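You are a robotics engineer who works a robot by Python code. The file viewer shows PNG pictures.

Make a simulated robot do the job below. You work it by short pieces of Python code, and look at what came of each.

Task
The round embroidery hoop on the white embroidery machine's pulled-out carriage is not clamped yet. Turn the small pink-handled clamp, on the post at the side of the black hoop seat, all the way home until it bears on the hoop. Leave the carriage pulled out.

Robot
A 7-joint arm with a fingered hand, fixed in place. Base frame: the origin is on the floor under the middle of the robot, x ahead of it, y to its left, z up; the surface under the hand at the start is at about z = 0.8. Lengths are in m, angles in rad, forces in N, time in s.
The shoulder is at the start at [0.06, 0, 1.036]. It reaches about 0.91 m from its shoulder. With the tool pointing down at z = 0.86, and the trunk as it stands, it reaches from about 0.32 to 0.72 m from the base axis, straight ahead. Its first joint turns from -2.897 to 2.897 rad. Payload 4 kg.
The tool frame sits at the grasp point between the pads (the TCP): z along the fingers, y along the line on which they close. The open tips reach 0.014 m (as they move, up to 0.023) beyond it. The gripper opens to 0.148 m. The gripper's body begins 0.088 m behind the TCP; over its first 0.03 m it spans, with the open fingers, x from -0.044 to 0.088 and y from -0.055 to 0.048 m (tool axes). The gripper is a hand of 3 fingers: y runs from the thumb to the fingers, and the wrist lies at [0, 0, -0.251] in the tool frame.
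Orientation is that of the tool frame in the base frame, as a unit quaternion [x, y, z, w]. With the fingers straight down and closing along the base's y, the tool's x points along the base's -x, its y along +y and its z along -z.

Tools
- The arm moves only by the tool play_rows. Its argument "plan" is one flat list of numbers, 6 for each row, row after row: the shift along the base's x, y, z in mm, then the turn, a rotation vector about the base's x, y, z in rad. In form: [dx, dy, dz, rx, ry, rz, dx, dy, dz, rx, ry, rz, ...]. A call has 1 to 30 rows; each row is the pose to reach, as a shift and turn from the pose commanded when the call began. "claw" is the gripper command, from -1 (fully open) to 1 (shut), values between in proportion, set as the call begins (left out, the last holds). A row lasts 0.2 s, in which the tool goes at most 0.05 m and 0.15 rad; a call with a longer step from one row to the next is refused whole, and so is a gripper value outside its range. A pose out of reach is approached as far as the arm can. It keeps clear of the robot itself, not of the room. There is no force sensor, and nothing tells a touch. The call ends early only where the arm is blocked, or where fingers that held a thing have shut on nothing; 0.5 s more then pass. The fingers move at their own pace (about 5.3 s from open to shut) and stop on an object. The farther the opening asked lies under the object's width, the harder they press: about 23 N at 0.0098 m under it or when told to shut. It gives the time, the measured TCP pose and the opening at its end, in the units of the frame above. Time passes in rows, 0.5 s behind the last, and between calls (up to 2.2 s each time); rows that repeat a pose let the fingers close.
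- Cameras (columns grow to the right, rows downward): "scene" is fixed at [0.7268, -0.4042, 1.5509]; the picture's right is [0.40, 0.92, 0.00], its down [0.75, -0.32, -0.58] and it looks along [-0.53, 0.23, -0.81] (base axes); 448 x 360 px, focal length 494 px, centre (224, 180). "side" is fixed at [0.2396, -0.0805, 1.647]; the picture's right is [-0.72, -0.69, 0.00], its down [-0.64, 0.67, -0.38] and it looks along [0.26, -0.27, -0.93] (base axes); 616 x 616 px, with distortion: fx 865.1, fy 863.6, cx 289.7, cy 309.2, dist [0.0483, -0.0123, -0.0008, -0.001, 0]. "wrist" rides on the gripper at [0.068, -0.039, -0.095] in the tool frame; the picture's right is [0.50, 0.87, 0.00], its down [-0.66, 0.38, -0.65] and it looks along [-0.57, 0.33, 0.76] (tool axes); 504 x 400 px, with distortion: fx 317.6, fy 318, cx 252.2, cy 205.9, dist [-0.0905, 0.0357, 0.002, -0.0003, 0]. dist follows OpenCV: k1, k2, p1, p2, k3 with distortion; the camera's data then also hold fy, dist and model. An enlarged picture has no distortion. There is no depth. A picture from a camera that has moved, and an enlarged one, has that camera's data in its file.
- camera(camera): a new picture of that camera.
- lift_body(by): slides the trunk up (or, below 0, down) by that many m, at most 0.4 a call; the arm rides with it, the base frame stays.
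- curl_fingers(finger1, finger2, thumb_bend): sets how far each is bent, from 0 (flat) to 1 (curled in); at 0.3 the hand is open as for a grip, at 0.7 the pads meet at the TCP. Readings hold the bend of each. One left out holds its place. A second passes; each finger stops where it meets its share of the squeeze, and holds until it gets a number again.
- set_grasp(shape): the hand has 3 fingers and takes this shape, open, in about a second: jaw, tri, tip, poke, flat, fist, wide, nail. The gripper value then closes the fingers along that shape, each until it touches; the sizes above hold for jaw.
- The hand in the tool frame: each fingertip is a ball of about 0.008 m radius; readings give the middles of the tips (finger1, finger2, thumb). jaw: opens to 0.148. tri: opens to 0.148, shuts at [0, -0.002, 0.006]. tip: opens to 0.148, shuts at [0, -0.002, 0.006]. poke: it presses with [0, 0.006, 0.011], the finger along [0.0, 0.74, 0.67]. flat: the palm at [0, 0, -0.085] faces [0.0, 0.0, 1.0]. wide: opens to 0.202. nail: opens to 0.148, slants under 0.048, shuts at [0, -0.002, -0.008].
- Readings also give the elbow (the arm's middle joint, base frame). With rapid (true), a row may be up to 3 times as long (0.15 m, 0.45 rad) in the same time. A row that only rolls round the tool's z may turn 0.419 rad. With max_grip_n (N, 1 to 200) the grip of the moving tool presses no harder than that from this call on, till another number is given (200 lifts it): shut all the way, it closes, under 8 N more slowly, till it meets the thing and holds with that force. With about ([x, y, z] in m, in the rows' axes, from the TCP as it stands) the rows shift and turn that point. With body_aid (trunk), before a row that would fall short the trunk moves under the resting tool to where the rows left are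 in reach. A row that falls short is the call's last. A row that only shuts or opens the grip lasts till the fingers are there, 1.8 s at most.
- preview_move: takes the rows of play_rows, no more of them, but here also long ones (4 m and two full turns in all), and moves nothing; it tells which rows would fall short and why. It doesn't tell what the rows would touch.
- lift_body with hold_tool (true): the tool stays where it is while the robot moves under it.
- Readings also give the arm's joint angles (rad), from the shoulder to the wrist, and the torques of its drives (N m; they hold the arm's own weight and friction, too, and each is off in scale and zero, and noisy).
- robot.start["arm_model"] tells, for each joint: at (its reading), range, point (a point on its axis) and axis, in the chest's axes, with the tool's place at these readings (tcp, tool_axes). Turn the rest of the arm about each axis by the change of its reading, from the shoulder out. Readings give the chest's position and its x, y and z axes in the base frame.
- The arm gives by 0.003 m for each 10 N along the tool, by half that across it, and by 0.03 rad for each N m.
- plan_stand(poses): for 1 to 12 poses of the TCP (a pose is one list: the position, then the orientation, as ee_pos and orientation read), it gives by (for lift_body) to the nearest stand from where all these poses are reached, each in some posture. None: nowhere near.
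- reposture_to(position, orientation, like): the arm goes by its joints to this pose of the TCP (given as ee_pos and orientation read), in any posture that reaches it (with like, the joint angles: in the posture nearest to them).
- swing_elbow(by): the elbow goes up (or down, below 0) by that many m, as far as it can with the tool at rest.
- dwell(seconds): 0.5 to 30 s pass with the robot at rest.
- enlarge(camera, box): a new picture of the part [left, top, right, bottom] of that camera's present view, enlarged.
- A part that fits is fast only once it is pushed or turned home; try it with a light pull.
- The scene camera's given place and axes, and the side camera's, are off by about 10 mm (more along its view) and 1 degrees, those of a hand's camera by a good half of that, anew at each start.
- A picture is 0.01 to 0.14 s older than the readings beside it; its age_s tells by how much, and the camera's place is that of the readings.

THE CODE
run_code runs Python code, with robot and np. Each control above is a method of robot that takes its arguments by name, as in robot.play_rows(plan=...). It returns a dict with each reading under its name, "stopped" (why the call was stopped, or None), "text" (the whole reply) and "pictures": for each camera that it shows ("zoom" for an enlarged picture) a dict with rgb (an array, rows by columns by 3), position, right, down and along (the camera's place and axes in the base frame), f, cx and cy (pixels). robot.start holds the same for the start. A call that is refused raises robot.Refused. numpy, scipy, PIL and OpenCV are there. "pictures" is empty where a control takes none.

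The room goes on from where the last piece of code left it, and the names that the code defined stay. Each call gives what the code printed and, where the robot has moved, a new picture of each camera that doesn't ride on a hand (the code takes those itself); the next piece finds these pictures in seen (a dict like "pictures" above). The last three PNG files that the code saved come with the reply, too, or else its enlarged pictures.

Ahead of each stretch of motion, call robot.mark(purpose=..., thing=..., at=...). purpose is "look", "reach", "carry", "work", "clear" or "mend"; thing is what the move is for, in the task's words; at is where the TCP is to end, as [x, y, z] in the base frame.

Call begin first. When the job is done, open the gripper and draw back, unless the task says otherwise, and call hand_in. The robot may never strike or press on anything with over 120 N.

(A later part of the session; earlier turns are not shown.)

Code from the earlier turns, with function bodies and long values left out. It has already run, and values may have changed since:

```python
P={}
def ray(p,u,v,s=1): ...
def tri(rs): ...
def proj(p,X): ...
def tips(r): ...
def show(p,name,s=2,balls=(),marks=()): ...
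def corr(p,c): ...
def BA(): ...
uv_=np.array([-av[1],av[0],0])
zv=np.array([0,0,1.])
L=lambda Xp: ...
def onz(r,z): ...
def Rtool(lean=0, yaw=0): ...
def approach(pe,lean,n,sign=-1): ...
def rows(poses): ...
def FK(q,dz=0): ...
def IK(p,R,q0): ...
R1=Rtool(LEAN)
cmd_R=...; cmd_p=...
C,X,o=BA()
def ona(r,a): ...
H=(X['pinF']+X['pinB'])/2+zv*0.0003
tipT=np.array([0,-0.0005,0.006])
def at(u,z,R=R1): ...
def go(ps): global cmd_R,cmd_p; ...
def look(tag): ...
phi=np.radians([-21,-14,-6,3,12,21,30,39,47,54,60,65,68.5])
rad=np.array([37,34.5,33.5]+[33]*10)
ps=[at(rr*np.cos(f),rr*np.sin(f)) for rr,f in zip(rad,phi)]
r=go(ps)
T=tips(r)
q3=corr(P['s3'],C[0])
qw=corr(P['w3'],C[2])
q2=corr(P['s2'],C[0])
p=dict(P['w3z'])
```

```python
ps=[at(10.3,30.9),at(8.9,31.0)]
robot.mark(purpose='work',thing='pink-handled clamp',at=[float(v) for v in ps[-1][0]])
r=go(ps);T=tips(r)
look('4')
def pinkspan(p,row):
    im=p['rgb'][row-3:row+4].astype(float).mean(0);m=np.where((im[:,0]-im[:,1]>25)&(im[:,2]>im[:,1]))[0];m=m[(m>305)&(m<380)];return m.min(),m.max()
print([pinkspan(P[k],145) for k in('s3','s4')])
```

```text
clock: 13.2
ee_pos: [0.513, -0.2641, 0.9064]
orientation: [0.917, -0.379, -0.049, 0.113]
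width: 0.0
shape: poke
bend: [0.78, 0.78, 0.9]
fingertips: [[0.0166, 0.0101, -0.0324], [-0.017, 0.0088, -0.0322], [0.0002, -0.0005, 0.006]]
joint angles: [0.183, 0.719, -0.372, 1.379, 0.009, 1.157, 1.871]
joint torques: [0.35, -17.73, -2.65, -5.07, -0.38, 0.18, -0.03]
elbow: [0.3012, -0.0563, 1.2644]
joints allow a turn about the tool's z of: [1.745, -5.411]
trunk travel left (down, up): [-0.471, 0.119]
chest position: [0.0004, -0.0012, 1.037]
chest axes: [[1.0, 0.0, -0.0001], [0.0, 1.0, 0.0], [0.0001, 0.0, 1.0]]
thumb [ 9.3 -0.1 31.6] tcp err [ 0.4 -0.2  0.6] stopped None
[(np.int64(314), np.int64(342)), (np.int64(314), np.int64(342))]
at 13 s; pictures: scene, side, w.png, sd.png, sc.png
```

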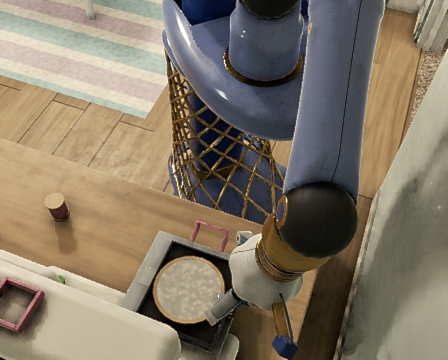

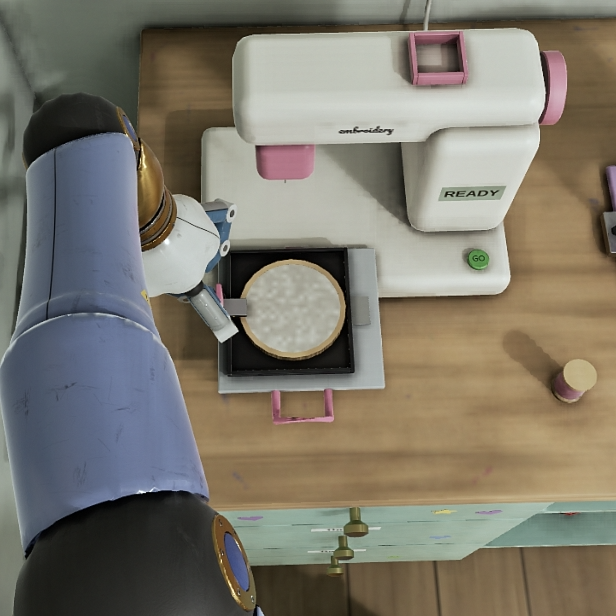

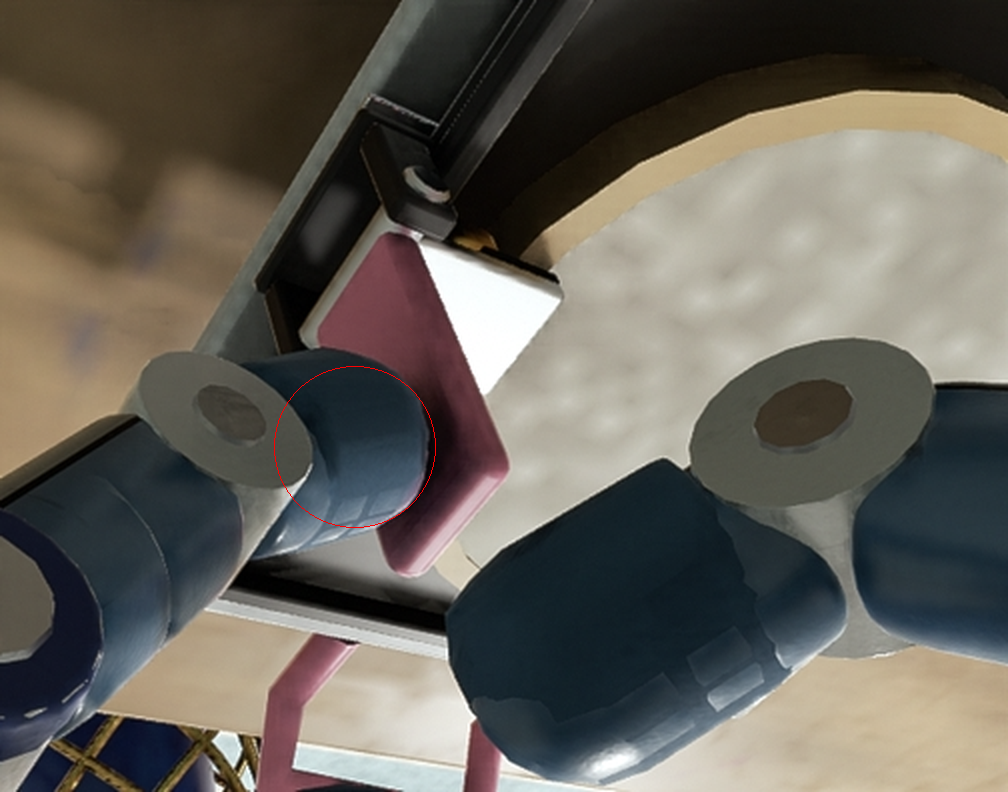

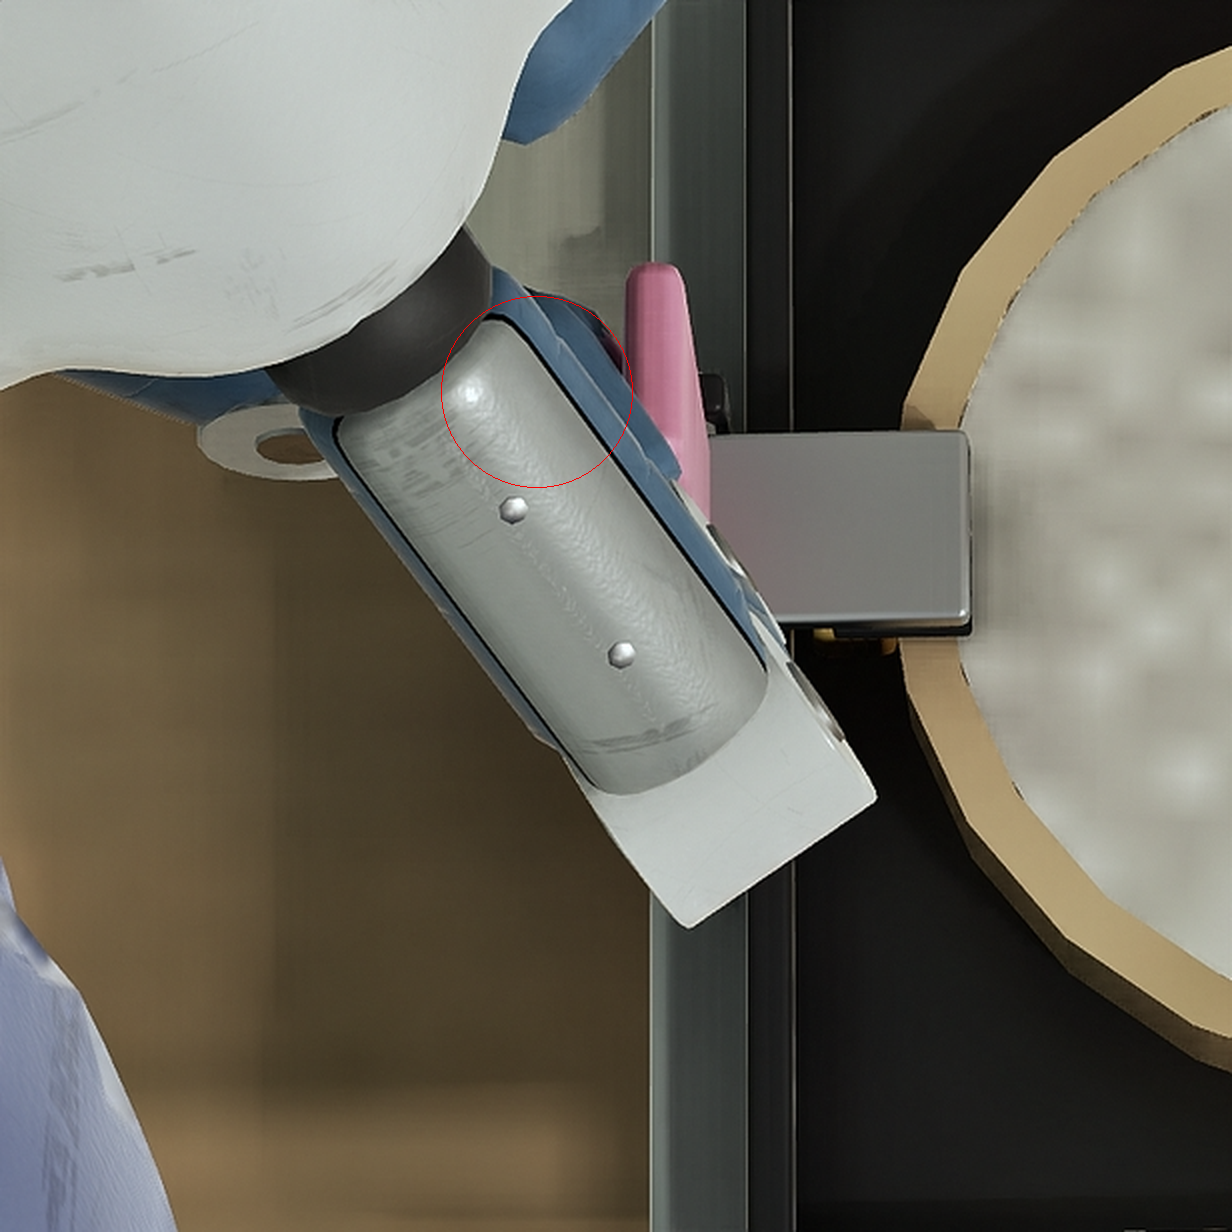

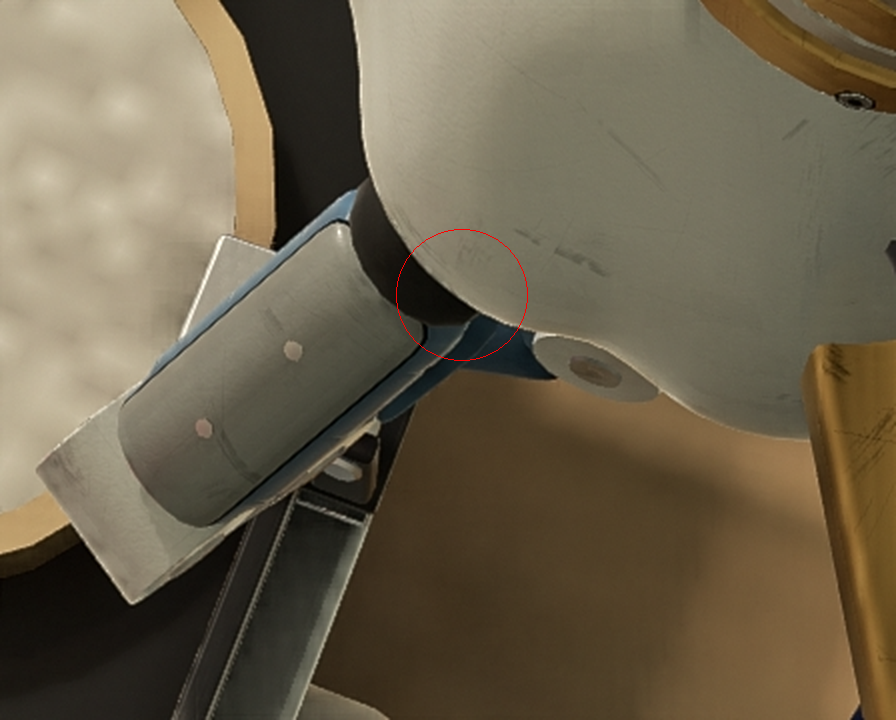

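```python
qs=corr(P['s3'],C[0]);qc=corr(P['c3'],C[1])
for nm,s_,c_ in (('rim1',(899,685),(277,232)),('rim2',(963,822),(275,130)),('rimB1',(899,405),(208,412)),('rimB2',(957,273),(140,478)),('footF',(965,612),(223,237)),('footB',(965,433),(176,350))):
    x,e=tri([ray(qs,*s_,2),ray(qc,*c_,2)]);print(nm,L(x).round(1),e)
qw=corr(P['w3'],C[2])
for nm,s_,w_ in (('rimB1',(903,405),(565,243)),('rimB2',(961,273),(660,177)),('rimB3',(1055,157),(762,133)),('rimB4',(1172,69),(872,106)),('footB',(965,433),(576,310))):
    x,e=tri([ray(qs,*s_,2),ray(qw,*w_,2)]);print('w',nm,L(x).round(1),e)
p=robot.enlarge(camera='side',box=[222,298,256,332])['pictures']['zoom'];p['rgb']=(255*(p['rgb']/255.)**0.6).astype(np.uint8);show(p,'sd');print(p['f'])
p=robot.enlarge(camera='wrist',box=[245,110,325,173])['pictures']['zoom'];p['rgb']=(255*(p['rgb']/255.)**0.6).astype(np.uint8);show(p,'w')
```

```text
rim1 [-19.1 -13.3  -4.1] [0.1, 0.1]
rim2 [-24.4 -26.3  -3.9] [0.0, 0.0]
rimB1 [-19.   12.7  -3.4] [0.3, 0.3]
rimB2 [-24.   24.4  -1.8] [0.6, 0.6]
footF [-24.9  -8.5   0.3] [0.1, 0.1]
footB [-25.1   8.1   0.9] [0.1, 0.1]
w rimB1 [-20.2  14.2  -4.9] [1.0, 1.0]
w rimB2 [-25.4  26.7  -4.7] [1.0, 1.0]
w rimB3 [-33.5  37.1  -4.3] [0.4, 0.4]
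w rimB4 [-44.1  45.6  -4.4] [0.6, 0.6]
w footB [-25.4   8.9  -0.4] [0.3, 0.3]
13018.9
at 13 s; pictures: sd.png, w.png
```

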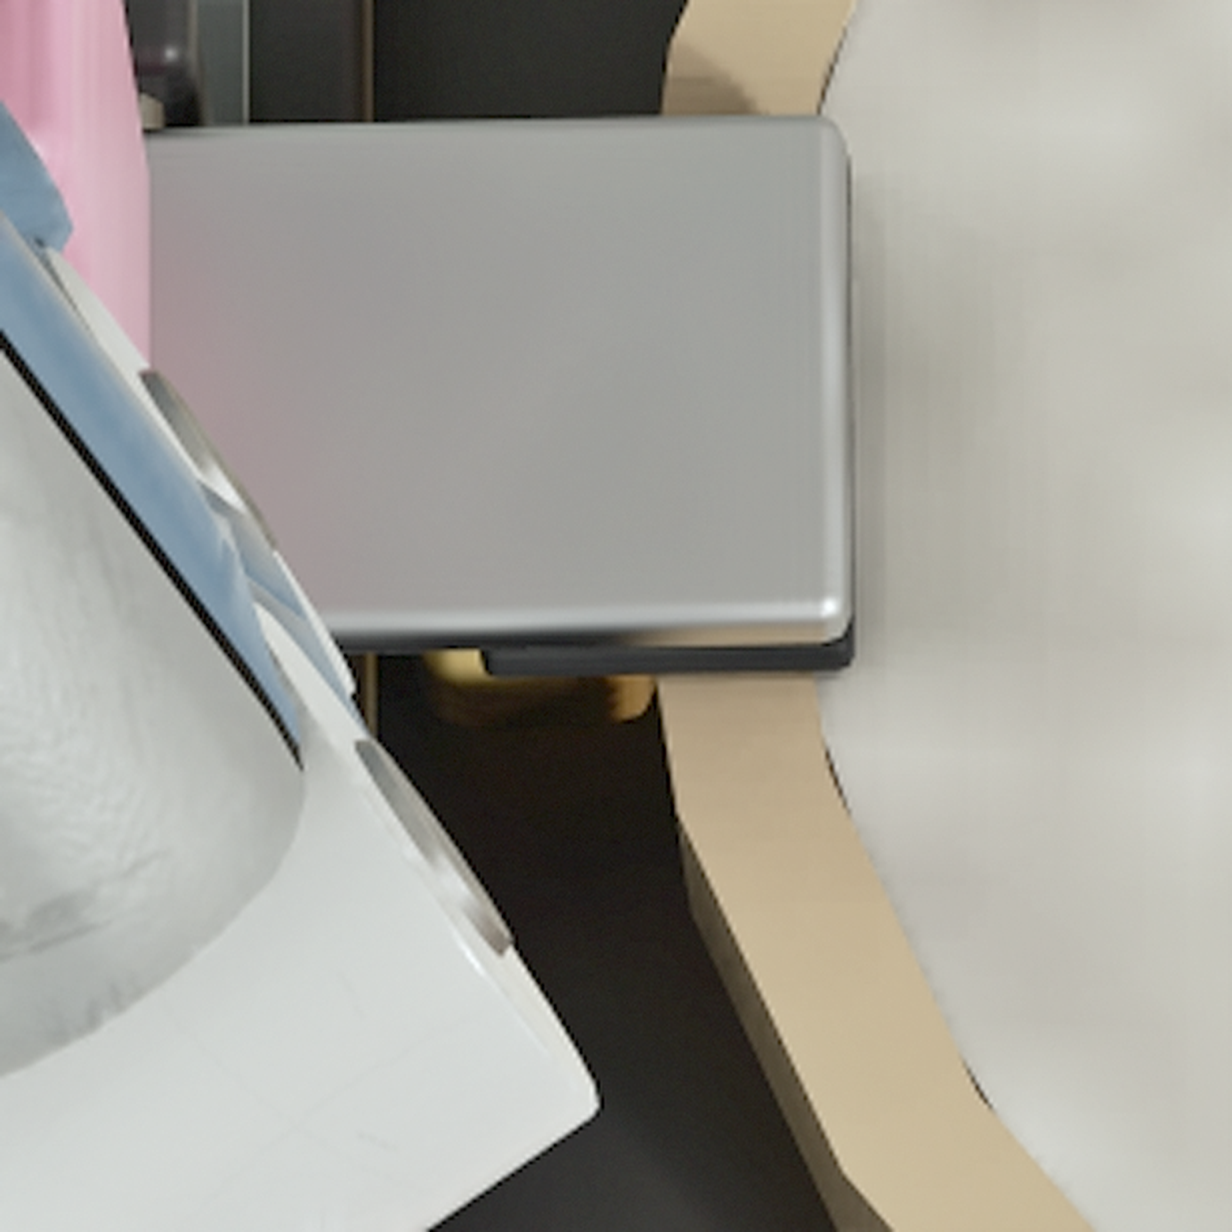

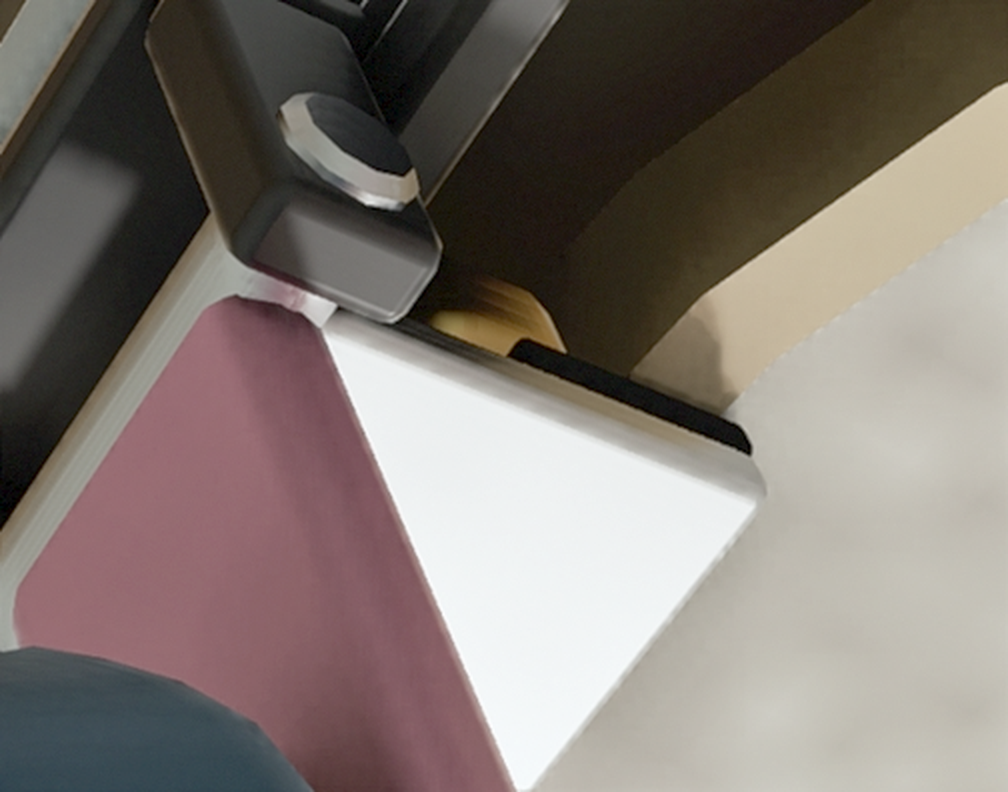

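```python
ps=[at(*q) for q in ((13,32),(20,38),(27,52),(32,76),(34,106),(35,134),(35,150))]
robot.mark(purpose='clear',thing='pink-handled clamp',at=[float(v) for v in ps[-1][0]])
r=go(ps)
r=robot.set_grasp(shape='jaw');print(r['text']);T=tips(r)
P['s5']=robot.enlarge(camera='side',box=[160,260,270,370])['pictures']['zoom']
P['c5']=robot.enlarge(camera='scene',box=[200,272,280,336])['pictures']['zoom']
P['w5']=robot.camera(camera='wrist')['pictures']['wrist']
show(P['s5'],'sd');show(P['c5'],'sc');show(P['w5'],'w')
try: print([pinkspan(P[k],145) for k in('s4','s5')])
except Exception as e: print(e)
```

```text
clock: 15.1
ee_pos: [0.5317, -0.247, 1.0245]
orientation: [0.917, -0.379, -0.049, 0.113]
width: 0.0
shape: poke
bend: [0.78, 0.78, 0.91]
fingertips: [[0.0166, 0.0101, -0.0324], [-0.017, 0.0088, -0.0322], [0.0002, -0.0005, 0.006]]
joint angles: [0.162, 0.663, -0.391, 1.1, 0.002, 1.492, 1.868]
joint torques: [0.66, -16.82, -2.14, -5.95, -0.21, 0.1, -0.05]
elbow: [0.2893, -0.0519, 1.2809]
joints allow a turn about the tool's z of: [1.222, -5.236]
trunk travel left (down, up): [-0.471, 0.119]
chest position: [0.0004, -0.0011, 1.037]
chest axes: [[1.0, 0.0, -0.0001], [0.0, 1.0, -0.0001], [0.0001, 0.0001, 1.0]]
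thumb [ 34.7   1.1 149.7] tcp err [-0.4  0.9 -0.3] stopped None
clock: 16.0
ee_pos: [0.5321, -0.2468, 1.0238]
orientation: [0.917, -0.38, -0.049, 0.113]
width: 0.143
shape: jaw
bend: [0.32, 0.32, 0.31]
fingertips: [[0.0677, 0.0388, 0.0065], [-0.0669, 0.0396, 0.0071], [0.0004, -0.0799, 0.0071]]
joint angles: [0.162, 0.663, -0.391, 1.1, 0.002, 1.492, 1.868]
joint torques: [-0.02, -17.63, -1.83, -6.16, -0.24, 0.04, 0.03]
elbow: [0.2877, -0.053, 1.2836]
trunk travel left (down, up): [-0.471, 0.119]
chest position: [0.0004, -0.0012, 1.037]
chest axes: [[1.0, 0.0, -0.0001], [0.0, 1.0, 0.0], [0.0001, 0.0, 1.0]]
[(np.int64(314), np.int64(342)), (np.int64(313), np.int64(342))]
at 16 s; pictures: scene, side, sd.png, sc.png, w.png
```

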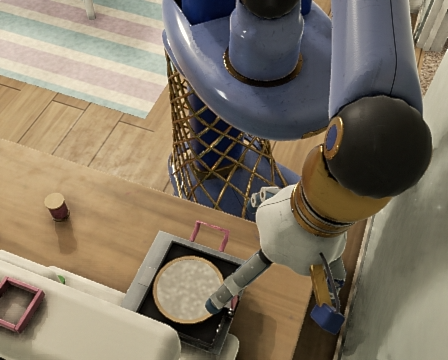

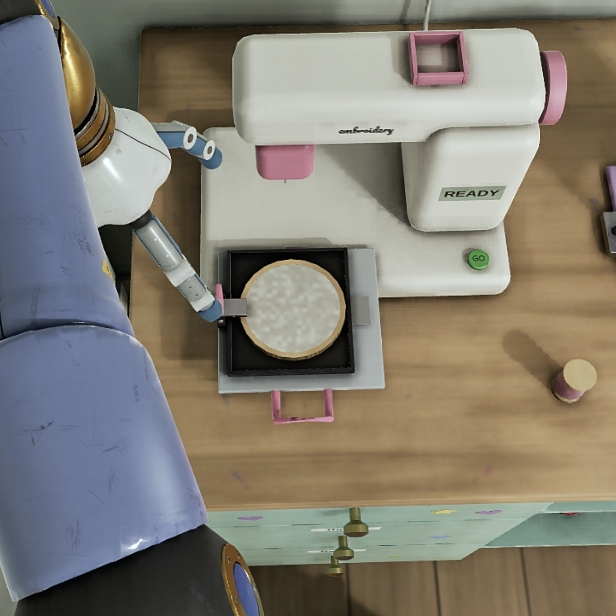

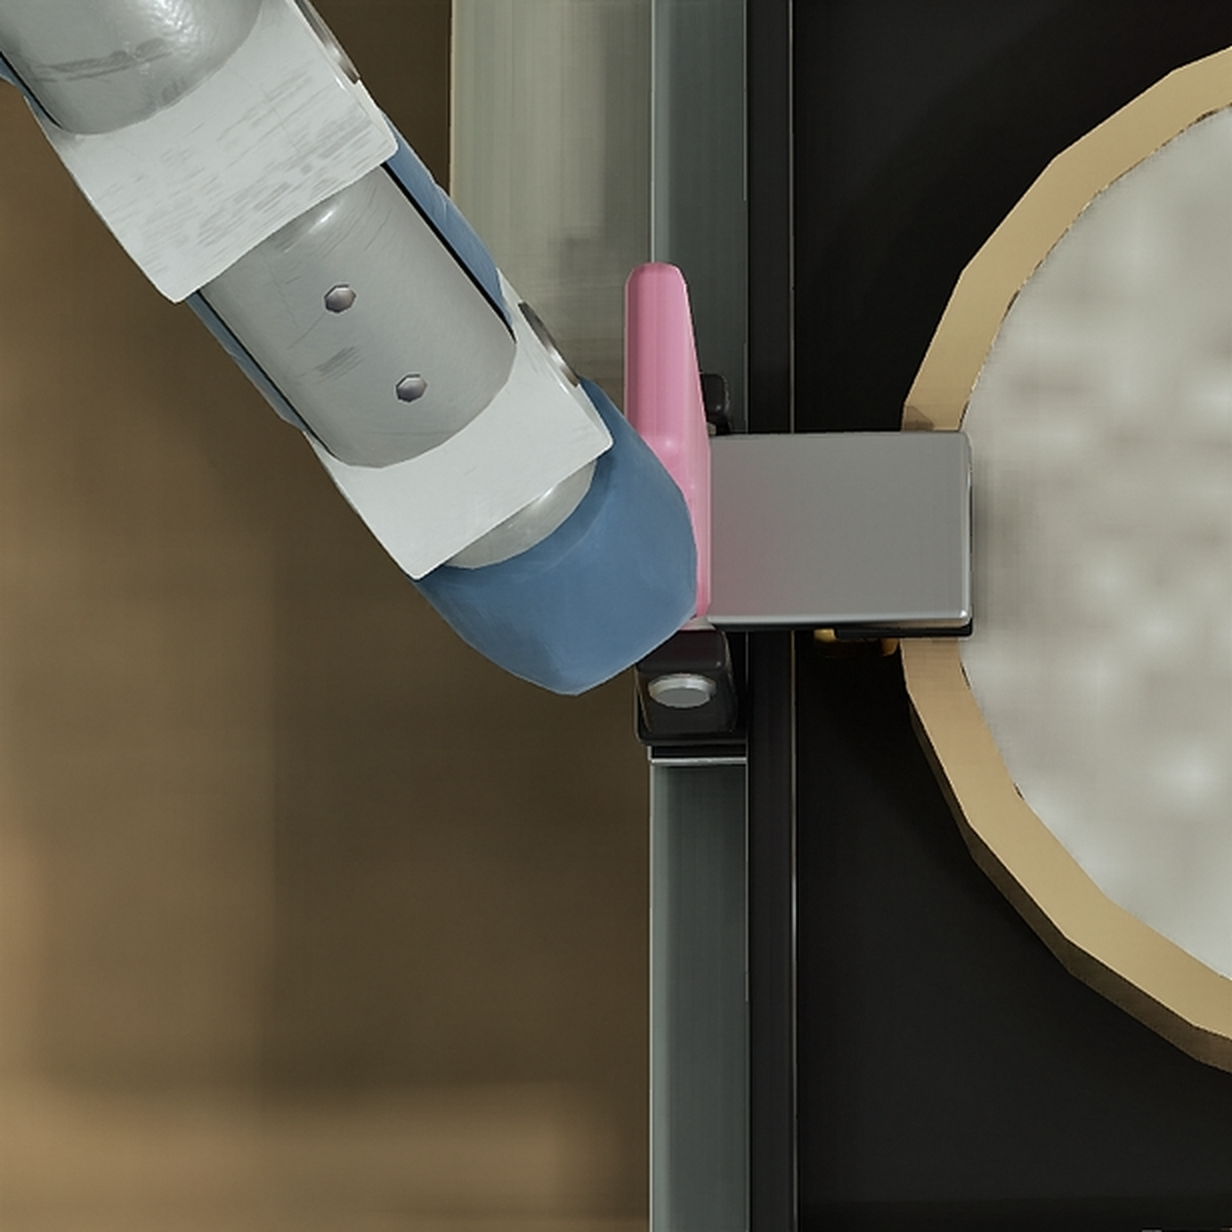

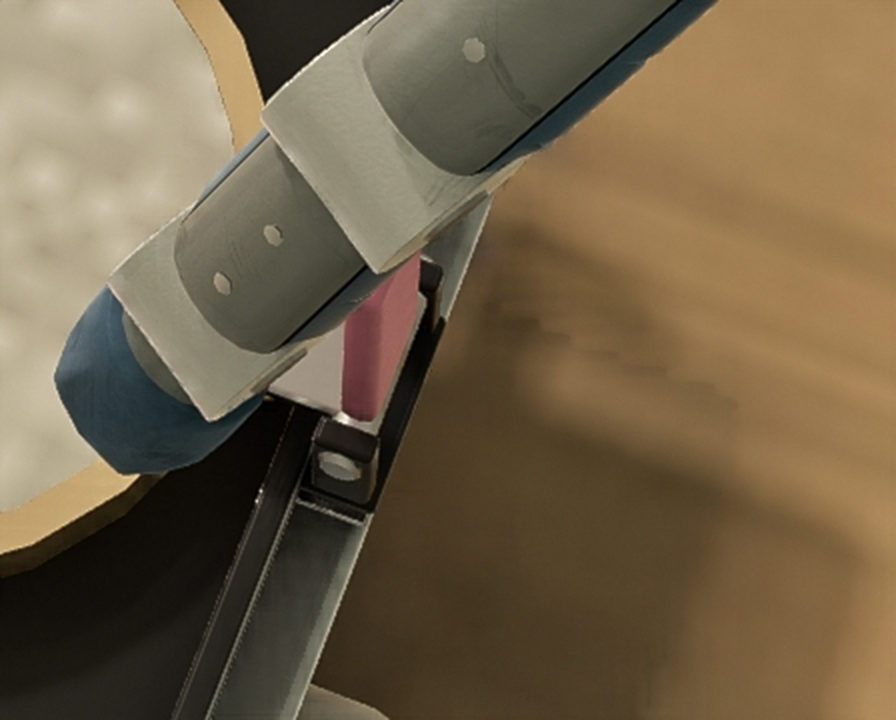

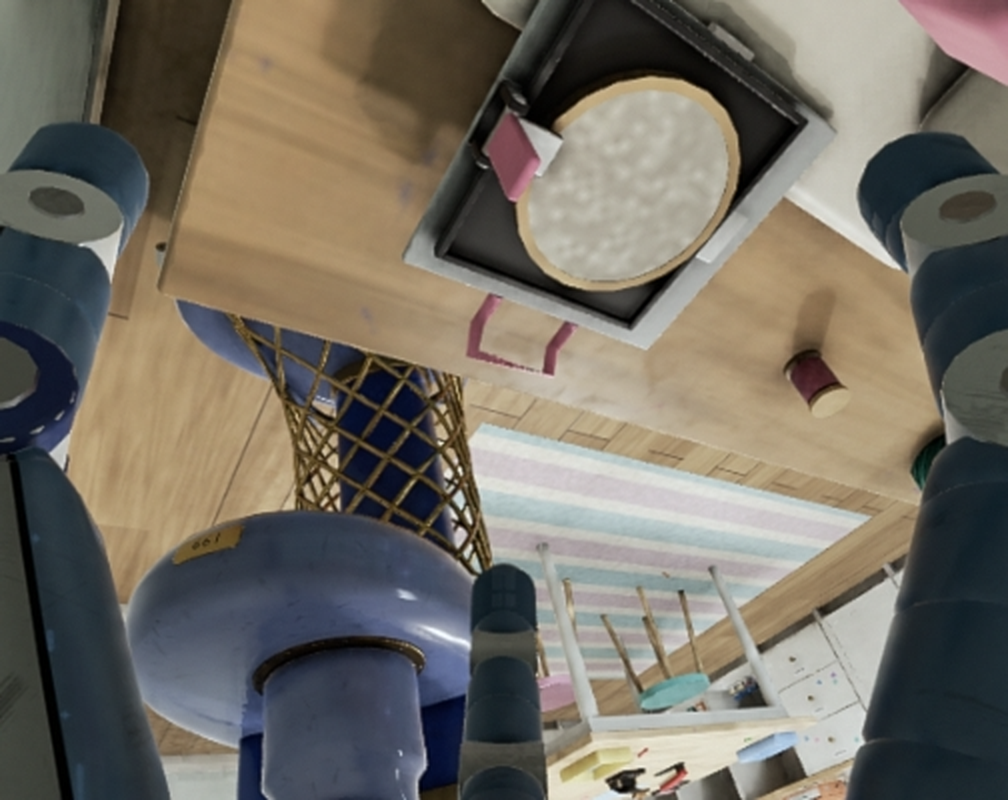

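Request:
hand_in()

```text
Handed in.
```

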